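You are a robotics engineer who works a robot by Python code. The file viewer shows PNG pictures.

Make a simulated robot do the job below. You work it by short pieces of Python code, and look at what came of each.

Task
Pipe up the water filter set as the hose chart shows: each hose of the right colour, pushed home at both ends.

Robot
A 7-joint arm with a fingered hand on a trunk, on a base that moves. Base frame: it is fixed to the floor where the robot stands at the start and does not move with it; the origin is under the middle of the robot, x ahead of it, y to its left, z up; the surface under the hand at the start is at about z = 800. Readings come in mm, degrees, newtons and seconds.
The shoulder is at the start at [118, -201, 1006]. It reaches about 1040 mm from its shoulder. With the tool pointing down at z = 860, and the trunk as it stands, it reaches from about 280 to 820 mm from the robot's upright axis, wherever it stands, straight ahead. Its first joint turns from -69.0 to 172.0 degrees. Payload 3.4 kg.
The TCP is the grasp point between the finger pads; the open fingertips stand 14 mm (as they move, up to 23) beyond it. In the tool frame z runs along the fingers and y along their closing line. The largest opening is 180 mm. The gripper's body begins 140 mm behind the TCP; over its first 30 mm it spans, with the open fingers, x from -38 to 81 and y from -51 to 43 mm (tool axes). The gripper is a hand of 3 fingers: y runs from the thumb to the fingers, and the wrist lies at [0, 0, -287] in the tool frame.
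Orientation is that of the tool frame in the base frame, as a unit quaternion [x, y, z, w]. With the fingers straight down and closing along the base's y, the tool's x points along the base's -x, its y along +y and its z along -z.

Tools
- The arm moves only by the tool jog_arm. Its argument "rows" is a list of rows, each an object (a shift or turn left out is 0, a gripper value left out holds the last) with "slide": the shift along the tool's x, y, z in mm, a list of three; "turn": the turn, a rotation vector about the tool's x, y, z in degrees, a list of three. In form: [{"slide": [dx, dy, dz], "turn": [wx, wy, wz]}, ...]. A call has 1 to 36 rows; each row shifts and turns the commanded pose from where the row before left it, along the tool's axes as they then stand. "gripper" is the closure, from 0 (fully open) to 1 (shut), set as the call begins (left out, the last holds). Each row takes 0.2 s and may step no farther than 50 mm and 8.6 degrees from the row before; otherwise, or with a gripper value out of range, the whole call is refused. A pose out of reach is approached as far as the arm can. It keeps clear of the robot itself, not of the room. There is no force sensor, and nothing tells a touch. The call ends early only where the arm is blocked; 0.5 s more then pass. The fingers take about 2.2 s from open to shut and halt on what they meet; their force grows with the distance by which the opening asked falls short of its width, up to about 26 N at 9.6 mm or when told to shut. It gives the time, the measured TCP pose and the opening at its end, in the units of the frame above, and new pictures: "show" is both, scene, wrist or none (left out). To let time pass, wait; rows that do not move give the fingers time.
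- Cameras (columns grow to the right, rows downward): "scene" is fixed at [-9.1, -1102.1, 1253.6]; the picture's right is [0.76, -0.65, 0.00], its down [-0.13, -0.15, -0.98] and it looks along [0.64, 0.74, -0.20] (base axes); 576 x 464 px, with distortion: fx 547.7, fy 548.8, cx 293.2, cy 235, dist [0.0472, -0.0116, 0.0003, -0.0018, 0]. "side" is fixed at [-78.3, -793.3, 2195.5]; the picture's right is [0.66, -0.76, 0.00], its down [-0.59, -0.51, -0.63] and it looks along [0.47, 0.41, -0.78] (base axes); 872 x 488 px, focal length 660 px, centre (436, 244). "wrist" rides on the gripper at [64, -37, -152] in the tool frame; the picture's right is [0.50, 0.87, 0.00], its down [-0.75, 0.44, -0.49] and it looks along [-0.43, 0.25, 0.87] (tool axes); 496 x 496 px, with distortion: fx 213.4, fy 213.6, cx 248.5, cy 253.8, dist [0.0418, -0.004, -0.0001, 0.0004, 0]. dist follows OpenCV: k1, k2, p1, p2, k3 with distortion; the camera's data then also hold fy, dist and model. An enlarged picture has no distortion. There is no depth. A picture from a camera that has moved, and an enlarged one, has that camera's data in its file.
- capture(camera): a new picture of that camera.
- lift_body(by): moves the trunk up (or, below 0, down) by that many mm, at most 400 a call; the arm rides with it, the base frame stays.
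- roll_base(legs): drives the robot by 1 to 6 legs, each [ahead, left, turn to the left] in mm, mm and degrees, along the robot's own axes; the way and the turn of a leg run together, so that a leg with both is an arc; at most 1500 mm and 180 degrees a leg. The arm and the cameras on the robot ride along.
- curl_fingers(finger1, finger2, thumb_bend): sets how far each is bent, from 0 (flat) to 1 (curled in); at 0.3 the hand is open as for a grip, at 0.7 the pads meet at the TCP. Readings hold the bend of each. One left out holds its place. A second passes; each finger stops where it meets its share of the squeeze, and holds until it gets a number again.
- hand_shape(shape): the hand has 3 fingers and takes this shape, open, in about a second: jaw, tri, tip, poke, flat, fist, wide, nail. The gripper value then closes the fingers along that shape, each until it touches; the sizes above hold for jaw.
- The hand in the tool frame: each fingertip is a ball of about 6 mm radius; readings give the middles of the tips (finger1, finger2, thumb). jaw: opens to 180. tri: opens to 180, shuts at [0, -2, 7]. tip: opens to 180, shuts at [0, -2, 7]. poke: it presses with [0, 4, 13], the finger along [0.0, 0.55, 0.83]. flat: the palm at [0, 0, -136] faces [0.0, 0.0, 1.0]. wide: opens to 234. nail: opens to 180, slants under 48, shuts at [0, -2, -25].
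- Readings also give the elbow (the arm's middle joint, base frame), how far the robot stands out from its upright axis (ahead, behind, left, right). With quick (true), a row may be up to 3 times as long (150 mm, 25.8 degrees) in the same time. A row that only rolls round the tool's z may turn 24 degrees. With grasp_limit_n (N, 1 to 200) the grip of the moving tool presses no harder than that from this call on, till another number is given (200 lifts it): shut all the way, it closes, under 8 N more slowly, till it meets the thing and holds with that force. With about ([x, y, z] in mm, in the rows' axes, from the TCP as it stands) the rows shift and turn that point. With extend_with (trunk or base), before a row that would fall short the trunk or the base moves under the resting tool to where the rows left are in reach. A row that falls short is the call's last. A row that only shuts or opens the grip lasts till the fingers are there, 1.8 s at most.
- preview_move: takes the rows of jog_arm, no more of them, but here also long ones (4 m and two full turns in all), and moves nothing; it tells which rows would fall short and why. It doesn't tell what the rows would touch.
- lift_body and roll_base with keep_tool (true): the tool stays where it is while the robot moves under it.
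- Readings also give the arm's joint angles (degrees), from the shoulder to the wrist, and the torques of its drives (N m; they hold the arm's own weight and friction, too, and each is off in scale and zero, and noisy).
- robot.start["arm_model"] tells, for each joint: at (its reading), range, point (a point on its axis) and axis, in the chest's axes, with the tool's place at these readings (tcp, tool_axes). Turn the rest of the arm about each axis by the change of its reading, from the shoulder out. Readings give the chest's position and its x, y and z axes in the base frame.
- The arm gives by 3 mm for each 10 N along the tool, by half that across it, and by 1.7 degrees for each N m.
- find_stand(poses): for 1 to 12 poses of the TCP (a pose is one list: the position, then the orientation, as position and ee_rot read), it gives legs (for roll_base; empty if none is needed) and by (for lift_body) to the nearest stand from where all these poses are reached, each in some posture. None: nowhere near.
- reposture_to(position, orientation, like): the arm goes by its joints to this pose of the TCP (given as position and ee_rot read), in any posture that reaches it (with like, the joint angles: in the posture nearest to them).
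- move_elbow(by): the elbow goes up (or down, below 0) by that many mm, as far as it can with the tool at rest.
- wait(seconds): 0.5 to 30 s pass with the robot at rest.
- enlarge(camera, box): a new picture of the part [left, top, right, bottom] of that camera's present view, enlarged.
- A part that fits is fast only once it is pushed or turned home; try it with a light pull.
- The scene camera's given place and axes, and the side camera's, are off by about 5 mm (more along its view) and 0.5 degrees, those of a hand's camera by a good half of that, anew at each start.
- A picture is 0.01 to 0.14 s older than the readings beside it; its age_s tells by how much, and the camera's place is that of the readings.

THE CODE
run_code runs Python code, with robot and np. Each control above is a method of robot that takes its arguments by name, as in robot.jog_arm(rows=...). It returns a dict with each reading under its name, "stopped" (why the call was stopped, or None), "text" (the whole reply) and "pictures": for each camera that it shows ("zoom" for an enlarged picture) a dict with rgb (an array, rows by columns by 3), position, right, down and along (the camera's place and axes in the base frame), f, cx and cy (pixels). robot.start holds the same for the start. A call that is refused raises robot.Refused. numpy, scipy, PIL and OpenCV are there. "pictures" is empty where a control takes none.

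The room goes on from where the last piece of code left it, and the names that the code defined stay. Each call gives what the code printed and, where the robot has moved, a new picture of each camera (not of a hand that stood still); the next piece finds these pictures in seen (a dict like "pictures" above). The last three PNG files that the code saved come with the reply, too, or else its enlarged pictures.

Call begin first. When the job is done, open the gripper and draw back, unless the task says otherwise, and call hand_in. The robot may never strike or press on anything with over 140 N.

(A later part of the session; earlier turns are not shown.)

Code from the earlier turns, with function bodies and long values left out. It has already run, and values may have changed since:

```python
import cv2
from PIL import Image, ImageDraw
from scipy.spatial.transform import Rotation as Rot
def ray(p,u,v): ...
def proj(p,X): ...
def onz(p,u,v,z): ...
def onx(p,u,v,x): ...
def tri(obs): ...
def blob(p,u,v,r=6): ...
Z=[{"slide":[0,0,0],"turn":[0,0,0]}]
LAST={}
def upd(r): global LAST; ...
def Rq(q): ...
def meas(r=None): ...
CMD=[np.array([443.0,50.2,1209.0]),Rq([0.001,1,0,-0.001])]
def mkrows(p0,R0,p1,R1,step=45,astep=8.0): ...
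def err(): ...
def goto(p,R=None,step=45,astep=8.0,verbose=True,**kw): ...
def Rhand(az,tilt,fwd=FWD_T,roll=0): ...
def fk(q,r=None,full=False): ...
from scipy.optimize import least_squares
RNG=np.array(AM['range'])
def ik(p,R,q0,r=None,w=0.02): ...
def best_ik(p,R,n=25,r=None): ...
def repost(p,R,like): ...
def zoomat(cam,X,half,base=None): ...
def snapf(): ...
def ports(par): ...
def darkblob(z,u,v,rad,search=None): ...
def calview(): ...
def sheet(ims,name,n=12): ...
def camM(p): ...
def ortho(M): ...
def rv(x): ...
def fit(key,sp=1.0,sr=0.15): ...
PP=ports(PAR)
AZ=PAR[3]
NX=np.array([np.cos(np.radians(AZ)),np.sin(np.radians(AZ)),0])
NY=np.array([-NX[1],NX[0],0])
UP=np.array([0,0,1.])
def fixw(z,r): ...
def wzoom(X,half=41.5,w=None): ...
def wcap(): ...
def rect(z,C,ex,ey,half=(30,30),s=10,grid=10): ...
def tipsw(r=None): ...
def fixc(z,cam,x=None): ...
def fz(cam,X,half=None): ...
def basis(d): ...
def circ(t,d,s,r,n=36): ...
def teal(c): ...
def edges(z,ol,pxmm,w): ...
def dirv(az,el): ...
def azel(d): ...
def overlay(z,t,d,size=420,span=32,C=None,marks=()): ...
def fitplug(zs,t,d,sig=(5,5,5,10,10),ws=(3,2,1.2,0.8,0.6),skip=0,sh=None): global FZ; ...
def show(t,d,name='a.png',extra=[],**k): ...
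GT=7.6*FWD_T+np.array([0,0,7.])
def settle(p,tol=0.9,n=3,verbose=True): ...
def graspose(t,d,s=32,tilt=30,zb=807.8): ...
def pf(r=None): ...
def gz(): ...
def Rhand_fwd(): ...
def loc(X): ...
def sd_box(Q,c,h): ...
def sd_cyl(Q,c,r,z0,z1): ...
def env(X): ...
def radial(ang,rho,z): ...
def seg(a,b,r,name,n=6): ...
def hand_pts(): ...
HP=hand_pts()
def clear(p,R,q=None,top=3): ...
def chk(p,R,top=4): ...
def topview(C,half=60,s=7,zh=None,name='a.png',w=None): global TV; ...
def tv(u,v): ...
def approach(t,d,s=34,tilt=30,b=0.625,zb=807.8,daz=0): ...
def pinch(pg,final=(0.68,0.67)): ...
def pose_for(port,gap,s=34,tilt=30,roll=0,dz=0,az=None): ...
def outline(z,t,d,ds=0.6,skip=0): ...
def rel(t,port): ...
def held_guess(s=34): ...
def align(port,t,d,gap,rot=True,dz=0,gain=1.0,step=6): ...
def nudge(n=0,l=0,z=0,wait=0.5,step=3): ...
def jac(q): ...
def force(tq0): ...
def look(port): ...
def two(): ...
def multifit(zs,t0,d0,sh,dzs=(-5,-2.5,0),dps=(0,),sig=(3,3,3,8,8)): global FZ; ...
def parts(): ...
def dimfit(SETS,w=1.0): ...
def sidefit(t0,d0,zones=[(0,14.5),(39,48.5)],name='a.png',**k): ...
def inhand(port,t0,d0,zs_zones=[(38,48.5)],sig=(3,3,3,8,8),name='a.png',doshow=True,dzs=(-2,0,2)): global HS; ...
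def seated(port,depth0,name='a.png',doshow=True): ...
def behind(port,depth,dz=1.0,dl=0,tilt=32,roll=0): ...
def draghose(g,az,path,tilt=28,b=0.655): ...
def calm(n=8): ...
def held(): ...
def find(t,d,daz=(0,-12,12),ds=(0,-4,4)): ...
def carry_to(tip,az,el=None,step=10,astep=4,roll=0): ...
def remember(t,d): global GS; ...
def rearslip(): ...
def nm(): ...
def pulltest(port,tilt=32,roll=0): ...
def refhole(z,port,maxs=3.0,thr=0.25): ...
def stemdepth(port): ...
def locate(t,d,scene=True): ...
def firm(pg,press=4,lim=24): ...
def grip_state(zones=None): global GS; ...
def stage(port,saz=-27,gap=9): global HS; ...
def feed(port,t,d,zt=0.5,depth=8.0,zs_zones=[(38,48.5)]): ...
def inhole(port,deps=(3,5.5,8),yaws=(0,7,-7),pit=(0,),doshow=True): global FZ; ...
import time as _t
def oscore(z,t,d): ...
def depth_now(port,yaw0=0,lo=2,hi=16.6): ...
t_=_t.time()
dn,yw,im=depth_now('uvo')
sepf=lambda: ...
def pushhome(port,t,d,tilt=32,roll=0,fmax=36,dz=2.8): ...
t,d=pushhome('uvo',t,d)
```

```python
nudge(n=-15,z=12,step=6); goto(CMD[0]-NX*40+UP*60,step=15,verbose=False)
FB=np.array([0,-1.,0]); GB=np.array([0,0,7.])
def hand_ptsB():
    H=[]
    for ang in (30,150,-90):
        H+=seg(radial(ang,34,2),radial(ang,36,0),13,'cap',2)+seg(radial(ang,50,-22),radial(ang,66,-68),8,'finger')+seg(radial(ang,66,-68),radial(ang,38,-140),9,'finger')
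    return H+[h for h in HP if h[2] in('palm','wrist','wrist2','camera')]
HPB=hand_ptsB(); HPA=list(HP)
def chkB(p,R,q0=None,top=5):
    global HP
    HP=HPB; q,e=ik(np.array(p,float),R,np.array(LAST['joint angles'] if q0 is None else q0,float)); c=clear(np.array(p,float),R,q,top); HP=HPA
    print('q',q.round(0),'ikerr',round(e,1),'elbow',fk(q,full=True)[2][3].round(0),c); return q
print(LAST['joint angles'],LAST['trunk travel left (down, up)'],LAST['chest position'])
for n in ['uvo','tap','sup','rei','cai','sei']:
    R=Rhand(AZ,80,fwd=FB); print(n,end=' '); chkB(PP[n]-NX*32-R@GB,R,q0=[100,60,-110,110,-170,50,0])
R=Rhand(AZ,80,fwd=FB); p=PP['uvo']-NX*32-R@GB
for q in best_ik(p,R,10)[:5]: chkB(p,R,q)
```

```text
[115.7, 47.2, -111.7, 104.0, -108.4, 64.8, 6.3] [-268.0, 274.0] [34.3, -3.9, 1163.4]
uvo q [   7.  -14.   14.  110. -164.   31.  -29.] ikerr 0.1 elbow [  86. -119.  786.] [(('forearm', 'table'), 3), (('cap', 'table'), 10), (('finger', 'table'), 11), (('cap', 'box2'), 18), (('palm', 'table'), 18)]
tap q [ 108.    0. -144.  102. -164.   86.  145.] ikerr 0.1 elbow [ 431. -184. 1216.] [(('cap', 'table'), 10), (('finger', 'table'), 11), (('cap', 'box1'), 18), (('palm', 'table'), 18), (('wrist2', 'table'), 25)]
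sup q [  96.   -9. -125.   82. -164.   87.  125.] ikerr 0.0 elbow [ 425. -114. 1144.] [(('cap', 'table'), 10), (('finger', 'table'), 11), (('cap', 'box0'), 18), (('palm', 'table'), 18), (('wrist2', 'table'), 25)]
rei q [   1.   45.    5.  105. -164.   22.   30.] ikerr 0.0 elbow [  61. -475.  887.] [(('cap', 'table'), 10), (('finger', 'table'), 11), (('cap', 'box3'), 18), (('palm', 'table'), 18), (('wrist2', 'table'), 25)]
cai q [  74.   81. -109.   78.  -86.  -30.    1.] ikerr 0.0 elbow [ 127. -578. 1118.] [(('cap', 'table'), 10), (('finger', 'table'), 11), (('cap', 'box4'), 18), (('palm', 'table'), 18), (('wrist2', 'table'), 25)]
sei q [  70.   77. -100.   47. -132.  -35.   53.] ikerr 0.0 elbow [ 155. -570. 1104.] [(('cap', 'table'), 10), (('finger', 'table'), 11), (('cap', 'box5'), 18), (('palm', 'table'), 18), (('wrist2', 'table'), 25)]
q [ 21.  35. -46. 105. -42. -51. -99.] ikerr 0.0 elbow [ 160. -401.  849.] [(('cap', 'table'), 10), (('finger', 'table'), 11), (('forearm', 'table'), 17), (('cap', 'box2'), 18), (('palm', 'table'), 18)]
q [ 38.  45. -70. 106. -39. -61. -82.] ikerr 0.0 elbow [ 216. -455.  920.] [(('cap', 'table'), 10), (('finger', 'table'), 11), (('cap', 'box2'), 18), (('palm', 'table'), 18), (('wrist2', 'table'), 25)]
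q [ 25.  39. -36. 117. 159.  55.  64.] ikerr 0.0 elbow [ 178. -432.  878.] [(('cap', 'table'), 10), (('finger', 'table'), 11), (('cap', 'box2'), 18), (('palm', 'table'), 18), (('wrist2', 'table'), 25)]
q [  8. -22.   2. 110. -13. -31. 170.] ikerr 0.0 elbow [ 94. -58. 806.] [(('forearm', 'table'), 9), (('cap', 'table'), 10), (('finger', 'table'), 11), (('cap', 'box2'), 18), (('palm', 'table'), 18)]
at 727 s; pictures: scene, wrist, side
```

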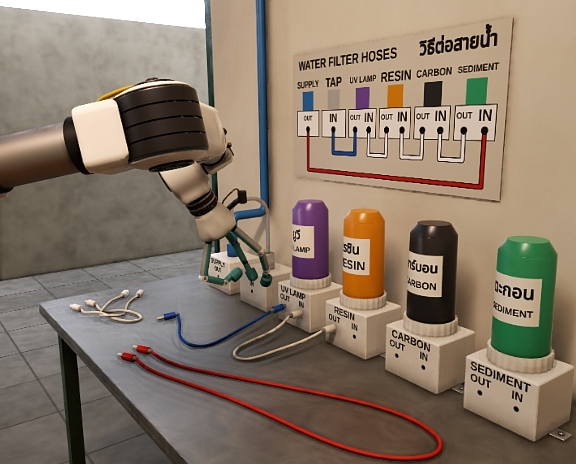

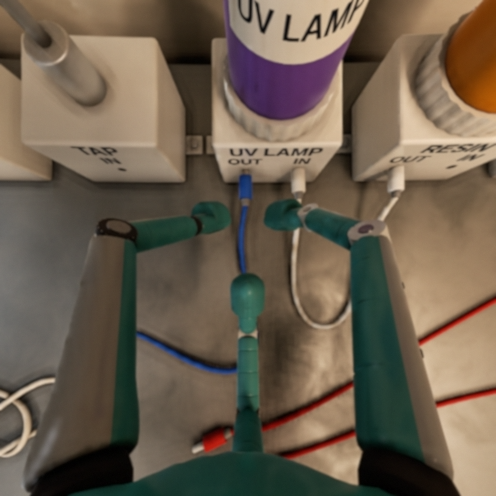

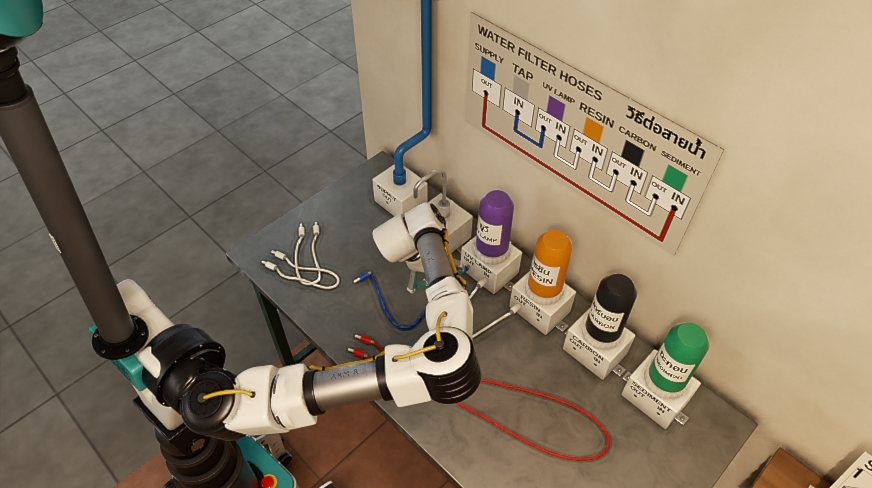

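```python
import inspect, types
fs=[k for k,v in globals().items() if isinstance(v,types.FunctionType)]
print(fs)
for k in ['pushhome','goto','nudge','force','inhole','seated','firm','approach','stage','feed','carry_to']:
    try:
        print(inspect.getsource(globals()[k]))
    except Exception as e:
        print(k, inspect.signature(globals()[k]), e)
print(t,d)
r=robot.capture(camera='side')
r=robot.capture(camera='scene')
r=robot.capture(camera='wrist')
print(r['text'])
```

```text
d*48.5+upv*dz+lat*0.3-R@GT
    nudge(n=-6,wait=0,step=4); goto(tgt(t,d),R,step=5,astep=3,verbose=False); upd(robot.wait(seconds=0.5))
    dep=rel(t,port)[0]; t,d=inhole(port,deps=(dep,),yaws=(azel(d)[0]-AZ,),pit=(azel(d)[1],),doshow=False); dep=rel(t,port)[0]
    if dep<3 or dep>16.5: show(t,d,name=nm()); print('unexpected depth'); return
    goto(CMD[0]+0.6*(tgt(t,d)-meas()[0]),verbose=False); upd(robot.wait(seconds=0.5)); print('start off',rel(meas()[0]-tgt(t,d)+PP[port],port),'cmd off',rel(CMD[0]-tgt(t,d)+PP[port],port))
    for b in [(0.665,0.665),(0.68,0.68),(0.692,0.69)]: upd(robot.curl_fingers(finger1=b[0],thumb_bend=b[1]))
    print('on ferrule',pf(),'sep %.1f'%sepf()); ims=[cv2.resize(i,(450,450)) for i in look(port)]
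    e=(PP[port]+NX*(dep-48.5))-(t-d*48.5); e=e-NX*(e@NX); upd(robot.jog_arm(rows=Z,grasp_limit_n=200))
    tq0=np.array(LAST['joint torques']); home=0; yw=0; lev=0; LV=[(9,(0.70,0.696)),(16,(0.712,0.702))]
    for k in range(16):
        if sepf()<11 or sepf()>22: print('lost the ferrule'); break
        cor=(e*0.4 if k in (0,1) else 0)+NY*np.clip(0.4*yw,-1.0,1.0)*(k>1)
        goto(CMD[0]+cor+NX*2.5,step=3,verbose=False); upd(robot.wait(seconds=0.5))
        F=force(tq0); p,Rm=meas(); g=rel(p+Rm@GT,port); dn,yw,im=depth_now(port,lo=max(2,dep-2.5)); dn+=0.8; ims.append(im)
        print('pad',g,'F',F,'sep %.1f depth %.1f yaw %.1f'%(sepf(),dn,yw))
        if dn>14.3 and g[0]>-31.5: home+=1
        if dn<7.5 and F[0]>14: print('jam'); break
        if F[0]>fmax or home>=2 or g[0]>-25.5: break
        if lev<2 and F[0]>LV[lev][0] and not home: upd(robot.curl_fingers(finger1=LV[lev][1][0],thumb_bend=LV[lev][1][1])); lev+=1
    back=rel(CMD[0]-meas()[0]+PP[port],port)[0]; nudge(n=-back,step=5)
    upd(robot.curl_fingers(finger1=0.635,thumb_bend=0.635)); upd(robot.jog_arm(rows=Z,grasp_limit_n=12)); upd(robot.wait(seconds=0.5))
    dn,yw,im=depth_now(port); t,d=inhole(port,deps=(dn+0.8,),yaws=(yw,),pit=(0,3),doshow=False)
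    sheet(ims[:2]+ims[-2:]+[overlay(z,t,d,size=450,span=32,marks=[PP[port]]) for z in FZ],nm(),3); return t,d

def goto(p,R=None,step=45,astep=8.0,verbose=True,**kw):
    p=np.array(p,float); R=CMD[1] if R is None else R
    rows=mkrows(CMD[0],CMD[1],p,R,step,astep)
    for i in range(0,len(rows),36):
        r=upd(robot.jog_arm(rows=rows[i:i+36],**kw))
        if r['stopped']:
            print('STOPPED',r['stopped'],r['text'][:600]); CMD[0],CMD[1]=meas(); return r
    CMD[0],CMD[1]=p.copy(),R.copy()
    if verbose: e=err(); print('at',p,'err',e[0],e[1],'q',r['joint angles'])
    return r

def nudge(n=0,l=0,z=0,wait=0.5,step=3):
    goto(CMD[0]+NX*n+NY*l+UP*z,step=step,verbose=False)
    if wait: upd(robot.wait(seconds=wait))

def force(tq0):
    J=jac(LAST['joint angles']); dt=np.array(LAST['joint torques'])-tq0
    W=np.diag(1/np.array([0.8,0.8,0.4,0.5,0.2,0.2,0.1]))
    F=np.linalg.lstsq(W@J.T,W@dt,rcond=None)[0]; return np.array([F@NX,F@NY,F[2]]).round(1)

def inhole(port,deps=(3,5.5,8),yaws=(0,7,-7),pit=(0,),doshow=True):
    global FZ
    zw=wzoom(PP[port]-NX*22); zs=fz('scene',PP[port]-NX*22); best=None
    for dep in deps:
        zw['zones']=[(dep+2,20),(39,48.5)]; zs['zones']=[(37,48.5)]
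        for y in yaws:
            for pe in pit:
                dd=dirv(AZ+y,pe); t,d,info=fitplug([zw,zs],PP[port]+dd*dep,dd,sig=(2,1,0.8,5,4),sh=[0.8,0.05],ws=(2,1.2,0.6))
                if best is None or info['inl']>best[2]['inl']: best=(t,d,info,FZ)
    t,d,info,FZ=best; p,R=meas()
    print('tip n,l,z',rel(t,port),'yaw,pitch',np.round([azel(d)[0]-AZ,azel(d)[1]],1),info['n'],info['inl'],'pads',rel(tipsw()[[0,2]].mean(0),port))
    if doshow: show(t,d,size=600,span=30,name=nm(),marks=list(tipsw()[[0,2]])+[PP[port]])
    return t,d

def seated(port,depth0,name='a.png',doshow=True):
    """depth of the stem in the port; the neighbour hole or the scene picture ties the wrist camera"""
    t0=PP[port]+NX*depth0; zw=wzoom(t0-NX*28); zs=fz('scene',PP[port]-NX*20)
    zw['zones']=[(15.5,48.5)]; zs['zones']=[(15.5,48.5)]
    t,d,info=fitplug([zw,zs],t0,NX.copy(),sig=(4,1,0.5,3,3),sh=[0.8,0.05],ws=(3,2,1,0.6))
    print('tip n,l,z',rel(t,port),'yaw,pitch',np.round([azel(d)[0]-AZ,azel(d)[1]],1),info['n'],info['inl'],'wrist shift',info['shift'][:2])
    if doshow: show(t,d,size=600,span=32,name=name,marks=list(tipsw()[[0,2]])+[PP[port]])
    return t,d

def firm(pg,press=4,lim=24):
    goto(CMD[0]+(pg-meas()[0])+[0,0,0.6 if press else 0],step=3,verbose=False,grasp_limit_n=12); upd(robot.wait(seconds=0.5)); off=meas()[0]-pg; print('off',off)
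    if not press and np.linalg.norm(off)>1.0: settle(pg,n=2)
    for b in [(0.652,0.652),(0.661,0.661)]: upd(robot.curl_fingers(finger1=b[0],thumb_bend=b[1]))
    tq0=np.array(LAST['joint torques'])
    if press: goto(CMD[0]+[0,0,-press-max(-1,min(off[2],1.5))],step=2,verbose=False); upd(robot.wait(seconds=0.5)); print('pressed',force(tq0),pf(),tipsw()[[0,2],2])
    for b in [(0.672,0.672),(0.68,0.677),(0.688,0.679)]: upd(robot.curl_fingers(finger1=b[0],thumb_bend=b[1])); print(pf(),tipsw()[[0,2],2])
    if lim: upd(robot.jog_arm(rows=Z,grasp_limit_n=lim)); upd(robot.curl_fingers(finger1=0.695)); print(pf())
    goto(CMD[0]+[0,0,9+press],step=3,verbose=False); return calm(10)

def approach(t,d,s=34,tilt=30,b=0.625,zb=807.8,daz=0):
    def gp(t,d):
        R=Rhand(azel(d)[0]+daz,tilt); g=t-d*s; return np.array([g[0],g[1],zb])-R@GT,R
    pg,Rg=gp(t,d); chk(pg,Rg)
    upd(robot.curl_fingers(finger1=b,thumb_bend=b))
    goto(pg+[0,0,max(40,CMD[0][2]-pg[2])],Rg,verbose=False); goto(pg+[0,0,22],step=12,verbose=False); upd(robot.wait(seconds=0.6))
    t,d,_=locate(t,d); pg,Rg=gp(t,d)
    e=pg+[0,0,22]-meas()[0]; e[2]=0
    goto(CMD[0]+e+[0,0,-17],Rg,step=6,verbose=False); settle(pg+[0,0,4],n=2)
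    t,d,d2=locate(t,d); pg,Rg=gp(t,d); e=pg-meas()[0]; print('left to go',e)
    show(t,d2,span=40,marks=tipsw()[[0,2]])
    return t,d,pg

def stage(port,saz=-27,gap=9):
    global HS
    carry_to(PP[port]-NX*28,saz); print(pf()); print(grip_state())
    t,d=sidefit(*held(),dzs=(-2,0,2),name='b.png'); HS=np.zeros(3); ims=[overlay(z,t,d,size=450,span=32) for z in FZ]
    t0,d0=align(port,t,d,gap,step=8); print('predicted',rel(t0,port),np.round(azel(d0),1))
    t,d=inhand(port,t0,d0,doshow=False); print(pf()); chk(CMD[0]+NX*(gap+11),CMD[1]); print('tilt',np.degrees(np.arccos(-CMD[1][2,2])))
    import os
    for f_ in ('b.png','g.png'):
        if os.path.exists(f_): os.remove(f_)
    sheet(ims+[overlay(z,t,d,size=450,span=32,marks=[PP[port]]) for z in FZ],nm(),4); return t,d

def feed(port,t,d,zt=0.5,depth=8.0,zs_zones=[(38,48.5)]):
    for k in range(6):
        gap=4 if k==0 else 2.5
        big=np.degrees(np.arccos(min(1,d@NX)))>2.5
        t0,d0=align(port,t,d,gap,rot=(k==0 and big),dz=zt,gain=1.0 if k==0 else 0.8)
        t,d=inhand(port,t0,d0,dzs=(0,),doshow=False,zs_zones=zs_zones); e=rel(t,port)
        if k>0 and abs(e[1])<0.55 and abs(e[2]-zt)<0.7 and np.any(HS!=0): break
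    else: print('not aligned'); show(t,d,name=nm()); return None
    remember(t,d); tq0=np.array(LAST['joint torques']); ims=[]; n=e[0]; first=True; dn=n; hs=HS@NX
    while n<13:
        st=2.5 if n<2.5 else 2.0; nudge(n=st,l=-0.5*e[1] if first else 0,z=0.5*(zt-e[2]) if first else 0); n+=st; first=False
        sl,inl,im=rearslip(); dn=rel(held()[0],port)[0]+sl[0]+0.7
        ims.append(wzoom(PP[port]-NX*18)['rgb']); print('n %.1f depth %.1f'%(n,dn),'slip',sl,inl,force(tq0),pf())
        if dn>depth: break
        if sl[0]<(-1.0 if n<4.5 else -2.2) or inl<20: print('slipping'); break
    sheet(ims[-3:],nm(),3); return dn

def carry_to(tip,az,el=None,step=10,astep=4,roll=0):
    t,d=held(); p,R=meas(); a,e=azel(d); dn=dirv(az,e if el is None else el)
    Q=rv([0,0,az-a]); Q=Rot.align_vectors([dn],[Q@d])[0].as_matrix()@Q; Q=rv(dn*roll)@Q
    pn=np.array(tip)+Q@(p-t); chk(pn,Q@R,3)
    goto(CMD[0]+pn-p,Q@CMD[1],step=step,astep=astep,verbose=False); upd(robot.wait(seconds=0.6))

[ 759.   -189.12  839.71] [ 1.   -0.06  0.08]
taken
at 727 s; pictures: none, as the robot has not moved
```

```python
def pushhome2(port,t,d,tilt=32,roll=0,fmax=34,dz=1.0,lvl=0.8):
    upd(robot.curl_fingers(finger1=0.63,thumb_bend=0.63))
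    R=Rhand(AZ,tilt,roll=roll); upv=rv(NX*roll)@UP; lat=np.cross(upv,NX)
    def tgt(t,d): return t-d*48.5+upv*dz+lat*0.3-R@GT
    if np.linalg.norm(CMD[0]-tgt(t,d))>40: goto(tgt(t,d)+upv*25-NX*5,R,step=15,astep=4,verbose=False)
    else: nudge(n=-6,wait=0,step=4)
    goto(tgt(t,d),R,step=5,astep=3,verbose=False); upd(robot.wait(seconds=0.5))
    dep=rel(t,port)[0]; t,d=inhole(port,deps=(dep,),yaws=(azel(d)[0]-AZ,),pit=(azel(d)[1],),doshow=False); dep=rel(t,port)[0]
    if dep<3 or dep>16.5: show(t,d,name=nm()); print('unexpected depth'); return t,d
    for i in range(2):
        e_=tgt(t,d)-meas()[0]
        if np.linalg.norm(e_)<0.7: break
        goto(CMD[0]+0.7*e_,verbose=False); upd(robot.wait(seconds=0.5))
    print('start off',rel(meas()[0]-tgt(t,d)+PP[port],port),'cmd off',rel(CMD[0]-tgt(t,d)+PP[port],port))
    for b in [(0.665,0.665),(0.68,0.68),(0.692,0.69)]: upd(robot.curl_fingers(finger1=b[0],thumb_bend=b[1]))
    print('on ferrule',pf(),'sep %.1f'%sepf(),'tips',rel(tipsw()[[0,2]].mean(0),port),'ferrule',rel(t-d*48.5,port)); ims=[cv2.resize(i,(450,450)) for i in look(port)]
    e=(PP[port]+NX*(dep-48.5))-(t-d*48.5); e=(e-NX*(e@NX))*lvl; upd(robot.jog_arm(rows=Z,grasp_limit_n=200))
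    zt=(t-d*48.5+e-PP[port])@upv+dz
    tq0=np.array(LAST['joint torques']); home=0; yw=0; lev=0; LV=[(9,(0.70,0.696)),(16,(0.712,0.702))]; zc=0
    for k in range(16):
        if sepf()<11 or sepf()>22: print('lost the ferrule'); break
        cor=(e*0.5 if k in (0,1) else upv*zc)+NY*np.clip(0.4*yw,-1.0,1.0)*(k>1)
        goto(CMD[0]+cor+NX*2.5,step=3,verbose=False); upd(robot.wait(seconds=0.5))
        F=force(tq0); p,Rm=meas(); g=rel(p+Rm@GT,port); dn,yw,im=depth_now(port,lo=max(2,dep-2.5)); dn+=0.8; ims.append(im)
        zc=float(np.clip(0.5*(zt-(p+Rm@GT-PP[port])@upv),-0.8,0.8))
        print('pad',g,'tips',rel(tipsw()[[0,2]].mean(0),port),'F',F,'sep %.1f depth %.1f yaw %.1f'%(sepf(),dn,yw))
        if dn>14.3 and g[0]>-32.5: home+=1
        if dn<7.5 and F[0]>14: print('jam'); break
        if F[0]>fmax or home>=2 or g[0]>-25.5: break
        if lev<2 and F[0]>LV[lev][0] and not home: upd(robot.curl_fingers(finger1=LV[lev][1][0],thumb_bend=LV[lev][1][1])); lev+=1
    ims.append(cv2.resize(look(port)[1],(450,450)))
    back=rel(CMD[0]-meas()[0]+PP[port],port)[0]; nudge(n=-back,step=5)
    upd(robot.curl_fingers(finger1=0.635,thumb_bend=0.635)); upd(robot.jog_arm(rows=Z,grasp_limit_n=12)); upd(robot.wait(seconds=0.5))
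    dn,yw,im=depth_now(port); t,d=inhole(port,deps=(dn+0.8,),yaws=(yw,),pit=(0,3),doshow=False)
    sheet(ims[:2]+ims[-2:]+[overlay(z,t,d,size=450,span=32,marks=[PP[port]]) for z in FZ],nm(),3); return t,d
t,d=pushhome2('uvo',t,d)
```

```text
tip n,l,z [ 9.19 -0.3   0.76] yaw,pitch [0.3 4.7] [84, 45] 111 pads [-36.54   0.87  -1.4 ]
start off [ 1.    0.74 -1.52] cmd off [ 0.47 -0.86  0.58]
on ferrule bend [0.69, 0.74, 0.69] f1(f,s,z) [3.4 8.  8. ] th [ 4.7 -8.1  7. ] sep 16.2 tips [-40.59   0.48  -6.04] ferrule [-39.15  -0.55  -3.21]
pad [-37.73   0.2   -1.75] tips [-41.76  -1.12  -4.56] F [-0.8 -0.7  0.8] sep 13.6 depth 8.7 yaw 2.8
pad [-35.81   0.05   0.35] tips [-40.12  -2.33  -2.51] F [ 2.1 -1.   1.5] sep 13.4 depth 10.1 yaw 4.3
pad [-34.48   0.88  -2.  ] tips [-36.97   2.18  -4.3 ] F [6.  0.4 1.4] sep 14.6 depth 10.7 yaw 0.7
pad [-33.05   0.52  -2.41] tips [-36.27  -2.    -2.57] F [ 7.5 -1.   3.1] sep 18.0 depth 10.4 yaw 1.8
pad [-28.37  -0.51   0.42] tips [-30.65   5.38  -3.08] F [6.2 3.2 1.6] sep 19.7 depth 11.9 yaw -3.7
pad [-27.93  -1.08   1.2 ] tips [-30.38   4.78  -2.51] F [8.9 2.8 2.3] sep 20.0 depth 11.7 yaw -3.9
pad [-22.82   0.62  -1.25] tips [-22.87  -2.86  -2.64] F [ 0.8 -2.2  4.2] sep 23.4 depth 10.0 yaw 0.6
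tip n,l,z [ 6.44 -0.03  0.03] yaw,pitch [2.5 1.4] [95, 62] 149 pads [-20.91   0.76   2.67]
at 749 s; pictures: scene, wrist, side, p19.png
```

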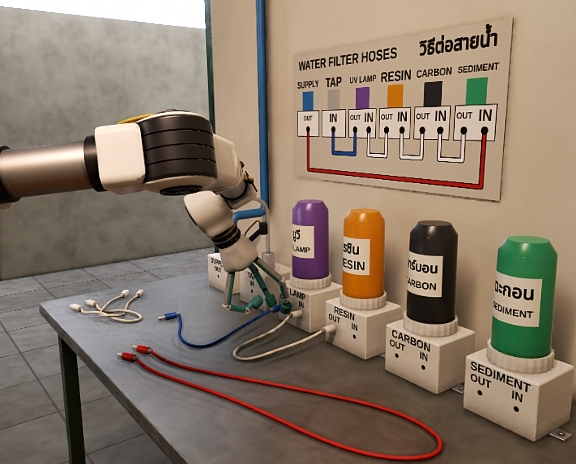

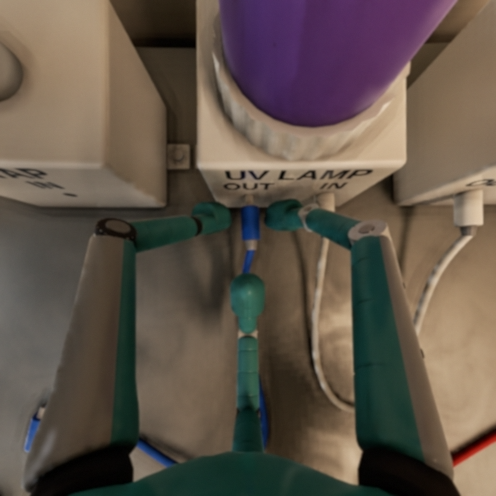

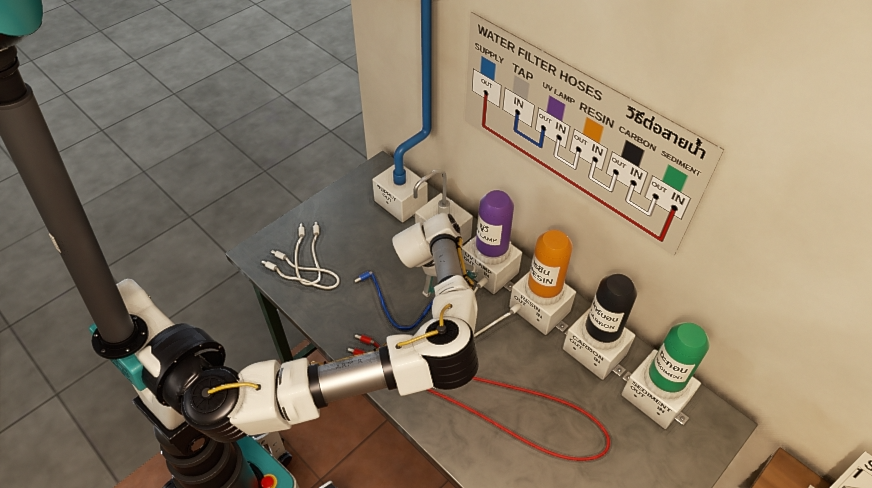

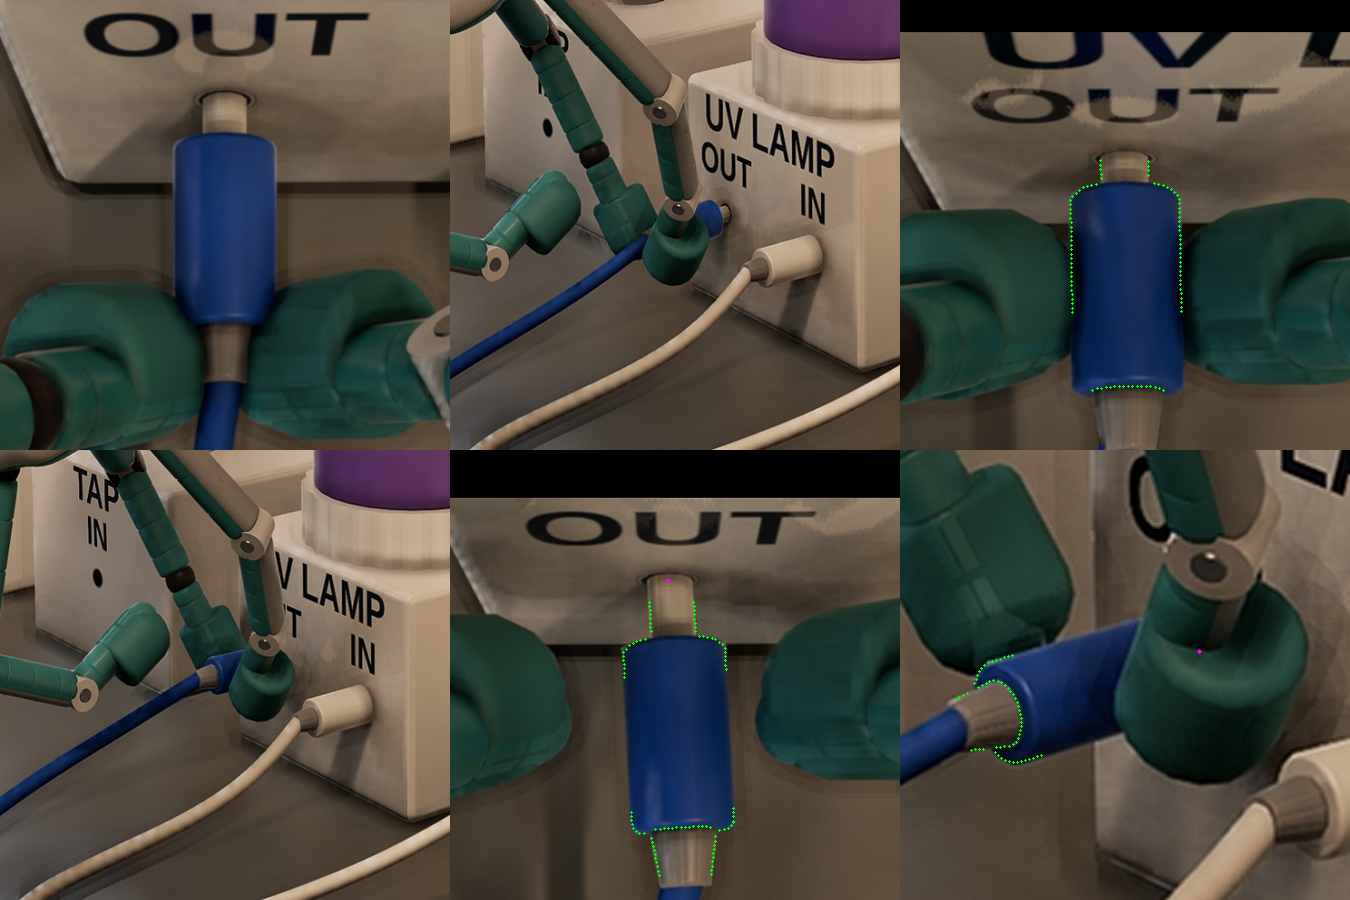

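```python
upd(robot.curl_fingers(finger1=0.62,thumb_bend=0.62))
nudge(n=-8,z=12,wait=0,step=6); nudge(n=-35,z=45,step=15)
print(LAST['position'],LAST['joint angles'],LAST['elbow'] if 'elbow' in LAST else LAST.keys())
print(robot.start['arm_model'])
print(LAST['text'])
```

```text
[672.4, -182.6, 898.4] [116.1, 45.7, -113.5, 102.4, -108.3, 63.0, 6.7] [327.7, -454.1, 1242.7]
{'at': [165.88, 11.03, -97.59, 64.92, -38.9, 115.14, 152.05], 'range': [[-66.0, 170.0], [-23.0, 147.0], [-147.0, 147.0], [2.0, 144.0], [-164.0, 164.0], [-115.0, 115.0], [-172.0, 172.0]], 'point': [[15.2, -123.8, -0.2], [15.2, -198.7, -0.1], [42.3, -220.6, 110.0], [111.2, -240.4, 371.6], [144.9, -168.1, 458.7], [152.0, 56.5, 569.4], [170.5, 56.3, 517.6]], 'axis': [[-0.0007, -1.0, 0.0021], [0.9709, -0.0012, -0.2395], [0.2349, -0.1895, 0.9534], [-0.9562, 0.1309, 0.2616], [0.2575, 0.8011, 0.5403], [-0.8314, 0.4687, -0.2986], [0.3364, -0.0033, -0.9417]], 'slides': [False, False, False, False, False, False, False], 'tcp': [248.6, 55.5, 298.9], 'tool_axes': [[-0.9417, 0.0, -0.3364], [0.0011, 1.0, -0.0031], [0.3364, -0.0033, -0.9417]]}
t: 753.0
position: [672.4, -182.6, 898.4]
ee_rot: [0.919, -0.281, 0.268, -0.062]
finger_gap: 27.2
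shape: fingers
bend: [0.62, 0.74, 0.62]
fingertips: [[20.7, 12.0, 7.1], [-12.5, 7.4, -45.3], [-0.2, -24.3, 6.7]]
joint angles: [116.1, 45.7, -113.5, 102.4, -108.3, 63.0, 6.7]
joint torques: [20.03, -2.46, 8.73, -2.17, 0.35, -0.24, 0.0]
elbow: [327.7, -454.1, 1242.7]
trunk travel left (down, up): [-263.0, 279.0]
robot x, y, heading: [-2.4, 1.4, 0.1]
stands out: [699.0, 256.0, 237.0, 543.0]
chest position: [36.8, -4.7, 1157.1]
chest axes: [[0.9937, 0.0005, -0.1122], [0.0, 1.0, 0.0043], [0.1122, -0.0043, 0.9937]]
at 753 s; pictures: scene, wrist, side
```

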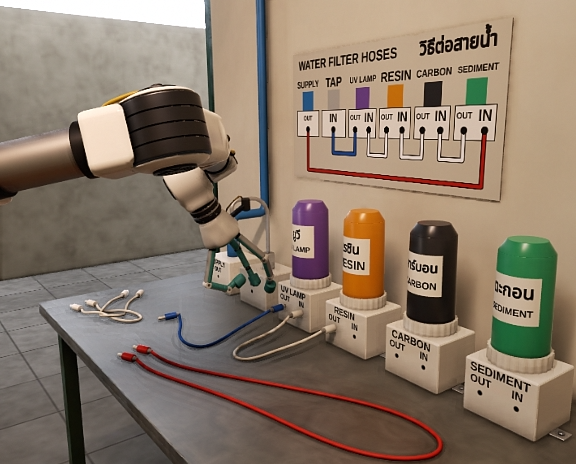

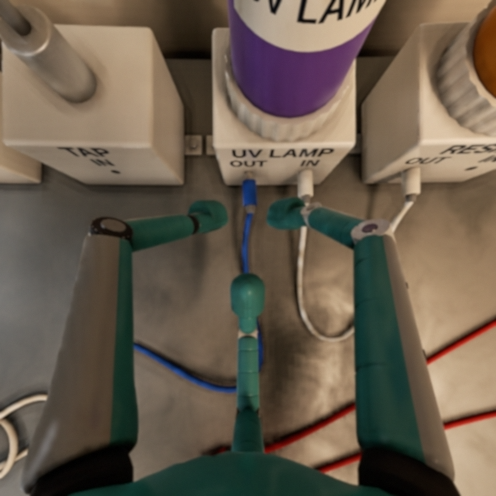

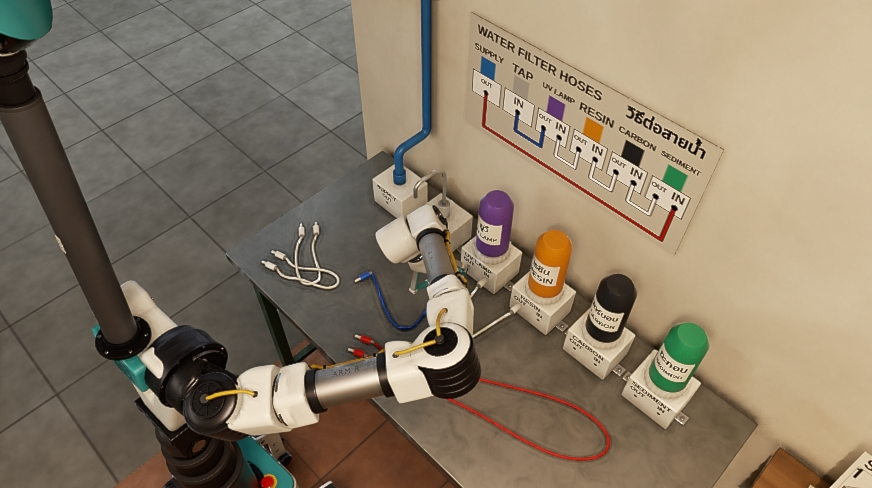

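```python
F1=np.array([0.866,0.5,0]); F2=np.array([-0.866,0.5,0])
def contik(p0,R0,p1,R1,q0,n=14,r=None):
    q=np.array(q0,float); rvv=Rot.from_matrix(R1@R0.T).as_rotvec(); worst=0
    mid=RNG.mean(1);half=(RNG[:,1]-RNG[:,0])/2
    for k in range(1,n+1):
        a=k/n; p=p0+(p1-p0)*a; R=Rot.from_rotvec(rvv*a).as_matrix()@R0; qp=q.copy()
        def f(q):
            pp,RR=fk(q,r); return np.r_[pp-p,np.degrees(Rot.from_matrix(RR@R.T).as_rotvec())*3,0.02*(q-qp),0.25*((q-mid)/half)**5]
        s=least_squares(f,np.clip(q,RNG[:,0]+1,RNG[:,1]-1),bounds=(RNG[:,0],RNG[:,1]),max_nfev=60); q=s.x; worst=max(worst,np.linalg.norm(s.fun[:6]))
    return q,worst
def clearB(p,R,q,top=3):
    global HP
    HP=HPB; c=clear(p,R,q,top); HP=HPA; return c
p0,R0=meas(); q0=LAST['joint angles']
for port in ['sup','tap','uvo','cai','sei']:
  for nm_,fw in [('thumb',FB),('f1',F1)]:
    for tilt in (70,80):
        R=Rhand(AZ,tilt,fwd=fw); p=PP[port]-NX*38-R@GB
        q,w=contik(p0,R0,p,R,q0); print(port,nm_,tilt,q.round(0),'err %.1f'%w,'elbow',fk(q,full=True)[2][3].round(0),clearB(p,R,q))
```

```text
sup thumb 70 [  92.    0. -109.   87. -164.   85.  108.] err 0.0 elbow [ 435. -173. 1115.] [(('cap', 'table'), 12), (('finger', 'table'), 18), (('cap', 'box0'), 18)]
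sup thumb 80 [  97.   -9. -124.   84. -164.   88.  124.] err 0.0 elbow [ 428. -117. 1141.] [(('cap', 'table'), 10), (('finger', 'table'), 11), (('palm', 'table'), 18)]
sup f1 70 [ 104.   -9. -126.   84. -149.   78.    4.] err 0.0 elbow [ 426. -115. 1190.] [(('cap', 'table'), 12), (('finger', 'table'), 18), (('cap', 'box0'), 18)]
sup f1 80 [ 101.  -14. -131.   82. -157.   86.   11.] err 0.0 elbow [ 420.  -89. 1166.] [(('cap', 'table'), 10), (('finger', 'table'), 11), (('palm', 'table'), 18)]
tap thumb 70 [ 104.   17. -125.  107. -164.   81.  122.] err 0.0 elbow [ 427. -290. 1187.] [(('cap', 'table'), 12), (('finger', 'table'), 18), (('cap', 'box1'), 18)]
tap thumb 80 [ 109.    1. -143.  104. -164.   88.  144.] err 0.1 elbow [ 433. -189. 1213.] [(('cap', 'table'), 10), (('finger', 'table'), 11), (('palm', 'table'), 18)]
tap f1 70 [ 108.   13. -130.  107. -161.   80.    7.] err 0.0 elbow [ 429. -267. 1210.] [(('cap', 'table'), 12), (('finger', 'table'), 18), (('cap', 'box1'), 18)]
tap f1 80 [ 109.    1. -143.  104. -164.   88.   24.] err 0.0 elbow [ 433. -189. 1213.] [(('cap', 'table'), 10), (('finger', 'table'), 11), (('palm', 'table'), 18)]
uvo thumb 70 [ 119.   20. -147.  115. -164.   72.  139.] err 10.0 elbow [ 402. -318. 1270.] [(('cap', 'table'), 12), (('finger', 'table'), 18), (('cap', 'box2'), 18)]
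uvo thumb 80 [   7.  -21.   19.  111. -157.   32.  -43.] err 6.2 elbow [ 88. -73. 793.] [(('forearm', 'table'), 6), (('cap', 'table'), 10), (('finger', 'table'), 11)]
uvo f1 70 [ 119.   20. -147.  115. -164.   72.   19.] err 10.0 elbow [ 402. -318. 1270.] [(('cap', 'table'), 12), (('finger', 'table'), 18), (('cap', 'box2'), 18)]
uvo f1 80 [ 114.   14. -147.  112. -164.   85.   23.] err 26.9 elbow [ 420. -279. 1243.] [(('cap', 'table'), 10), (('finger', 'table'), 11), (('palm', 'table'), 18)]
cai thumb 70 [  16.   84.  -27.   92. -164.    8.   70.] err 0.3 elbow [  89. -585. 1106.] [(('cap', 'table'), 12), (('finger', 'table'), 18), (('cap', 'box4'), 18)]
cai thumb 80 [  -5.   68.    3.   88. -163.    1.   51.] err 0.2 elbow [  55. -561. 1009.] [(('cap', 'table'), 10), (('finger', 'table'), 11), (('palm', 'table'), 18)]
cai f1 70 [  16.   84.  -27.   92. -164.    8.  -50.] err 0.5 elbow [  89. -585. 1106.] [(('cap', 'table'), 12), (('finger', 'table'), 18), (('cap', 'box4'), 18)]
cai f1 80 [  -5.   68.    3.   89. -164.    2.  -67.] err 0.3 elbow [  55. -561. 1009.] [(('cap', 'table'), 10), (('finger', 'table'), 11), (('palm', 'table'), 18)]
sei thumb 70 [  9.  69. -15.  59. -16.  20. -95.] err 1.1 elbow [  90. -559. 1008.] [(('cap', 'table'), 12), (('finger', 'table'), 18), (('cap', 'box5'), 18)]
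sei thumb 80 [ 14.  49.  14.  49. -48.  34. -94.] err 0.2 elbow [ 117. -497.  913.] [(('cap', 'table'), 10), (('finger', 'table'), 11), (('palm', 'table'), 18)]
sei f1 70 [ 105.   79. -134.   56. -147.  -24.  -51.] err 5.6 elbow [ 151. -577. 1147.] [(('cap', 'table'), 12), (('finger', 'table'), 18), (('cap', 'box5'), 18)]
sei f1 80 [  28.   77.  -37.   55. -164.  -25.  -54.] err 0.3 elbow [ 113. -574. 1067.] [(('cap', 'table'), 10), (('finger', 'table'), 11), (('palm', 'table'), 18)]
at 753 s; pictures: none, as the robot has not moved
```

```python
def ikc(p,R,q0,r=None,wq=0.004):
    mid=RNG.mean(1);half=(RNG[:,1]-RNG[:,0])/2; q0=np.array(q0,float)
    def f(q):
        pp,RR=fk(q,r); return np.r_[pp-p,np.degrees(Rot.from_matrix(RR@R.T).as_rotvec())*3,wq*(q-q0),0.4*((q-mid)/half)**3]
    s=least_squares(f,np.clip(q0,RNG[:,0]+1,RNG[:,1]-1),bounds=(RNG[:,0],RNG[:,1]),max_nfev=200); return s.x,np.linalg.norm(s.fun[:6])
def ax6(q):
    q2=np.array(q,float); q2[5]+=1; return (Rot.from_matrix(fk(q2)[1]@fk(q)[1].T).as_rotvec()/np.radians(1)).round(2)
print('axis6 now',ax6(LAST['joint angles']))
for port in ['sup','tap','uvo','rei','cai','sei']:
  for nm_,fw,q7 in [('thumb',FB,-50),('f1',F1,-160)]:
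    R=Rhand(AZ,78,fwd=fw); p=PP[port]-NX*38-R@GB
    q,w=ikc(p,R,[95,35,-110,105,-15,-70,q7]); print(port,nm_,q.round(0),'err %.1f'%w,'elbow',fk(q,full=True)[2][3].round(0),'ax6',ax6(q),clearB(p,R,q,4))
print([h for h in HPA if h[2] in ('wrist','wrist2','camera','palm')])
```

```text
axis6 now [-0.75  0.45 -0.49]
sup thumb [  66.    5. -102.   84.  -18.  -87.  -74.] err 0.0 elbow [ 381. -209.  953.] ax6 [0.22 0.26 0.94] [(('cap', 'table'), 10), (('finger', 'table'), 13), (('cap', 'box0'), 23), (('palm', 'table'), 24)]
sup f1 [  87.   -0. -129.   89.    5.  -90. -171.] err 0.0 elbow [ 429. -176. 1075.] ax6 [0.2  0.62 0.76] [(('cap', 'table'), 10), (('finger', 'table'), 13), (('cap', 'box0'), 23), (('palm', 'table'), 24)]
tap thumb [  66.   30. -103.  103.  -24.  -82.  -72.] err 0.0 elbow [ 348. -370.  972.] ax6 [0.22 0.29 0.93] [(('cap', 'table'), 10), (('finger', 'table'), 13), (('cap', 'box1'), 23), (('palm', 'table'), 24)]
tap f1 [  89.   24. -131.  106.  -10.  -88. -170.] err 0.0 elbow [ 407. -337. 1085.] ax6 [0.2  0.63 0.75] [(('cap', 'table'), 10), (('finger', 'table'), 13), (('cap', 'box1'), 23), (('palm', 'table'), 24)]
uvo thumb [  66.   50. -104.  110.  -30.  -71.  -67.] err 0.0 elbow [ 282. -478. 1011.] ax6 [0.22 0.38 0.9 ] [(('cap', 'table'), 10), (('finger', 'table'), 13), (('cap', 'box2'), 23), (('palm', 'table'), 24)]
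uvo f1 [  87.   46. -130.  111.  -24.  -77. -172.] err 0.0 elbow [ 331. -461. 1086.] ax6 [0.2  0.6  0.77] [(('cap', 'table'), 10), (('finger', 'table'), 13), (('cap', 'box2'), 23), (('palm', 'table'), 24)]
rei thumb [  66.   76. -103.  102.  -48.  -43.  -45.] err 0.0 elbow [ 155. -569. 1086.] ax6 [0.19 0.7  0.69] [(('cap', 'table'), 10), (('finger', 'table'), 13), (('cap', 'box3'), 23), (('palm', 'table'), 24)]
rei f1 [  74.   76. -112.  102.  -48.  -44. -163.] err 0.0 elbow [ 163. -569. 1096.] ax6 [0.19 0.73 0.66] [(('cap', 'table'), 10), (('finger', 'table'), 13), (('cap', 'box3'), 23), (('palm', 'table'), 24)]
cai thumb [  73.   84. -105.   81.  -86.  -26.   -1.] err 0.0 elbow [ 115. -583. 1117.] ax6 [0.07 1.   0.01] [(('cap', 'table'), 10), (('finger', 'table'), 13), (('cap', 'box4'), 23), (('palm', 'table'), 24)]
cai f1 [  73.   84. -105.   81.  -86.  -26. -121.] err 0.0 elbow [ 115. -583. 1117.] ax6 [0.07 1.   0.01] [(('cap', 'table'), 10), (('finger', 'table'), 13), (('cap', 'box4'), 23), (('palm', 'table'), 24)]
sei thumb [  90.   77. -126.   50. -124.  -35.   51.] err 0.0 elbow [ 158. -573. 1124.] ax6 [-0.12  0.64 -0.76] [(('cap', 'table'), 10), (('finger', 'table'), 13), (('cap', 'box5'), 23), (('palm', 'table'), 24)]
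sei f1 [  90.   77. -126.   50. -125.  -35.  -69.] err 0.0 elbow [ 158. -573. 1123.] ax6 [-0.12  0.64 -0.76] [(('cap', 'table'), 10), (('finger', 'table'), 13), (('cap', 'box5'), 23), (('palm', 'table'), 24)]
[(array([   0.,    0., -160.]), 50, 'palm'), (array([   0.,    0., -175.]), 50, 'palm'), (array([   0.,    0., -200.]), 40, 'wrist'), (array([   0.,    0., -225.]), 40, 'wrist'), (array([   0.,    0., -250.]), 40, 'wrist'), (array([   0.,    0., -287.]), 65, 'wrist2'), (array([  69.,  -40., -163.]), 23, 'camera')]
at 753 s; pictures: none, as the robot has not moved
```

```python
q=LAST['joint angles']; J=fk(q,full=True)[2]; a6=ax6(q); P5=J[5]-66*a6
ims=[]
for cam,h in (('side',75),('scene',90)):
    z=fz(cam,J[5],half=h); im=z['rgb'].copy()
    for X,c in [(J[5],(255,0,0)),(P5,(0,255,0)),(J[5]+50*a6,(255,255,0)),(P5-50*a6,(0,255,255)),(J[3],(255,0,255))]:
        u,v=proj(z,X); cv2.circle(im,(int(u),int(v)),4,c,-1)
        if c in [(255,0,0),(0,255,0)]: cv2.circle(im,(int(u),int(v)),int(45*z['f']/((X-z['position'])@z['along'])),c,1)
    ims.append(cv2.resize(im,(int(im.shape[1]*700/im.shape[0]),700)))
Image.fromarray(np.hstack(ims)).save(nm())
```

```text
at 753 s; pictures: none, as the robot has not moved
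```

```python
import os; print(os.getcwd(),sorted(os.listdir('.')))
print([i.shape for i in ims])
Image.fromarray(np.hstack(ims)).save('wr1.png')
```

```text
/workdir/runs/start0 ['.link', '.mark', '.new', '.shown', 'a.png', 'c1.png', 'fing.png', 'now.json', 'p1.png', 'p10.png', 'p11.png', 'p12.png', 'p13.png', 'p14.png', 'p15.png', 'p16.png', 'p17.png', 'p18.png', 'p19.png', 'p2.png', 'p20.png', 'p3.png', 'p4.png', 'p5.png', 'p6.png', 'p7.png', 'p8.png', 'p9.png', 'pics', 'printed.txt', 'th.png']
[(700, 1250, 3), (700, 874, 3)]
at 753 s; pictures: none, as the robot has not moved
```

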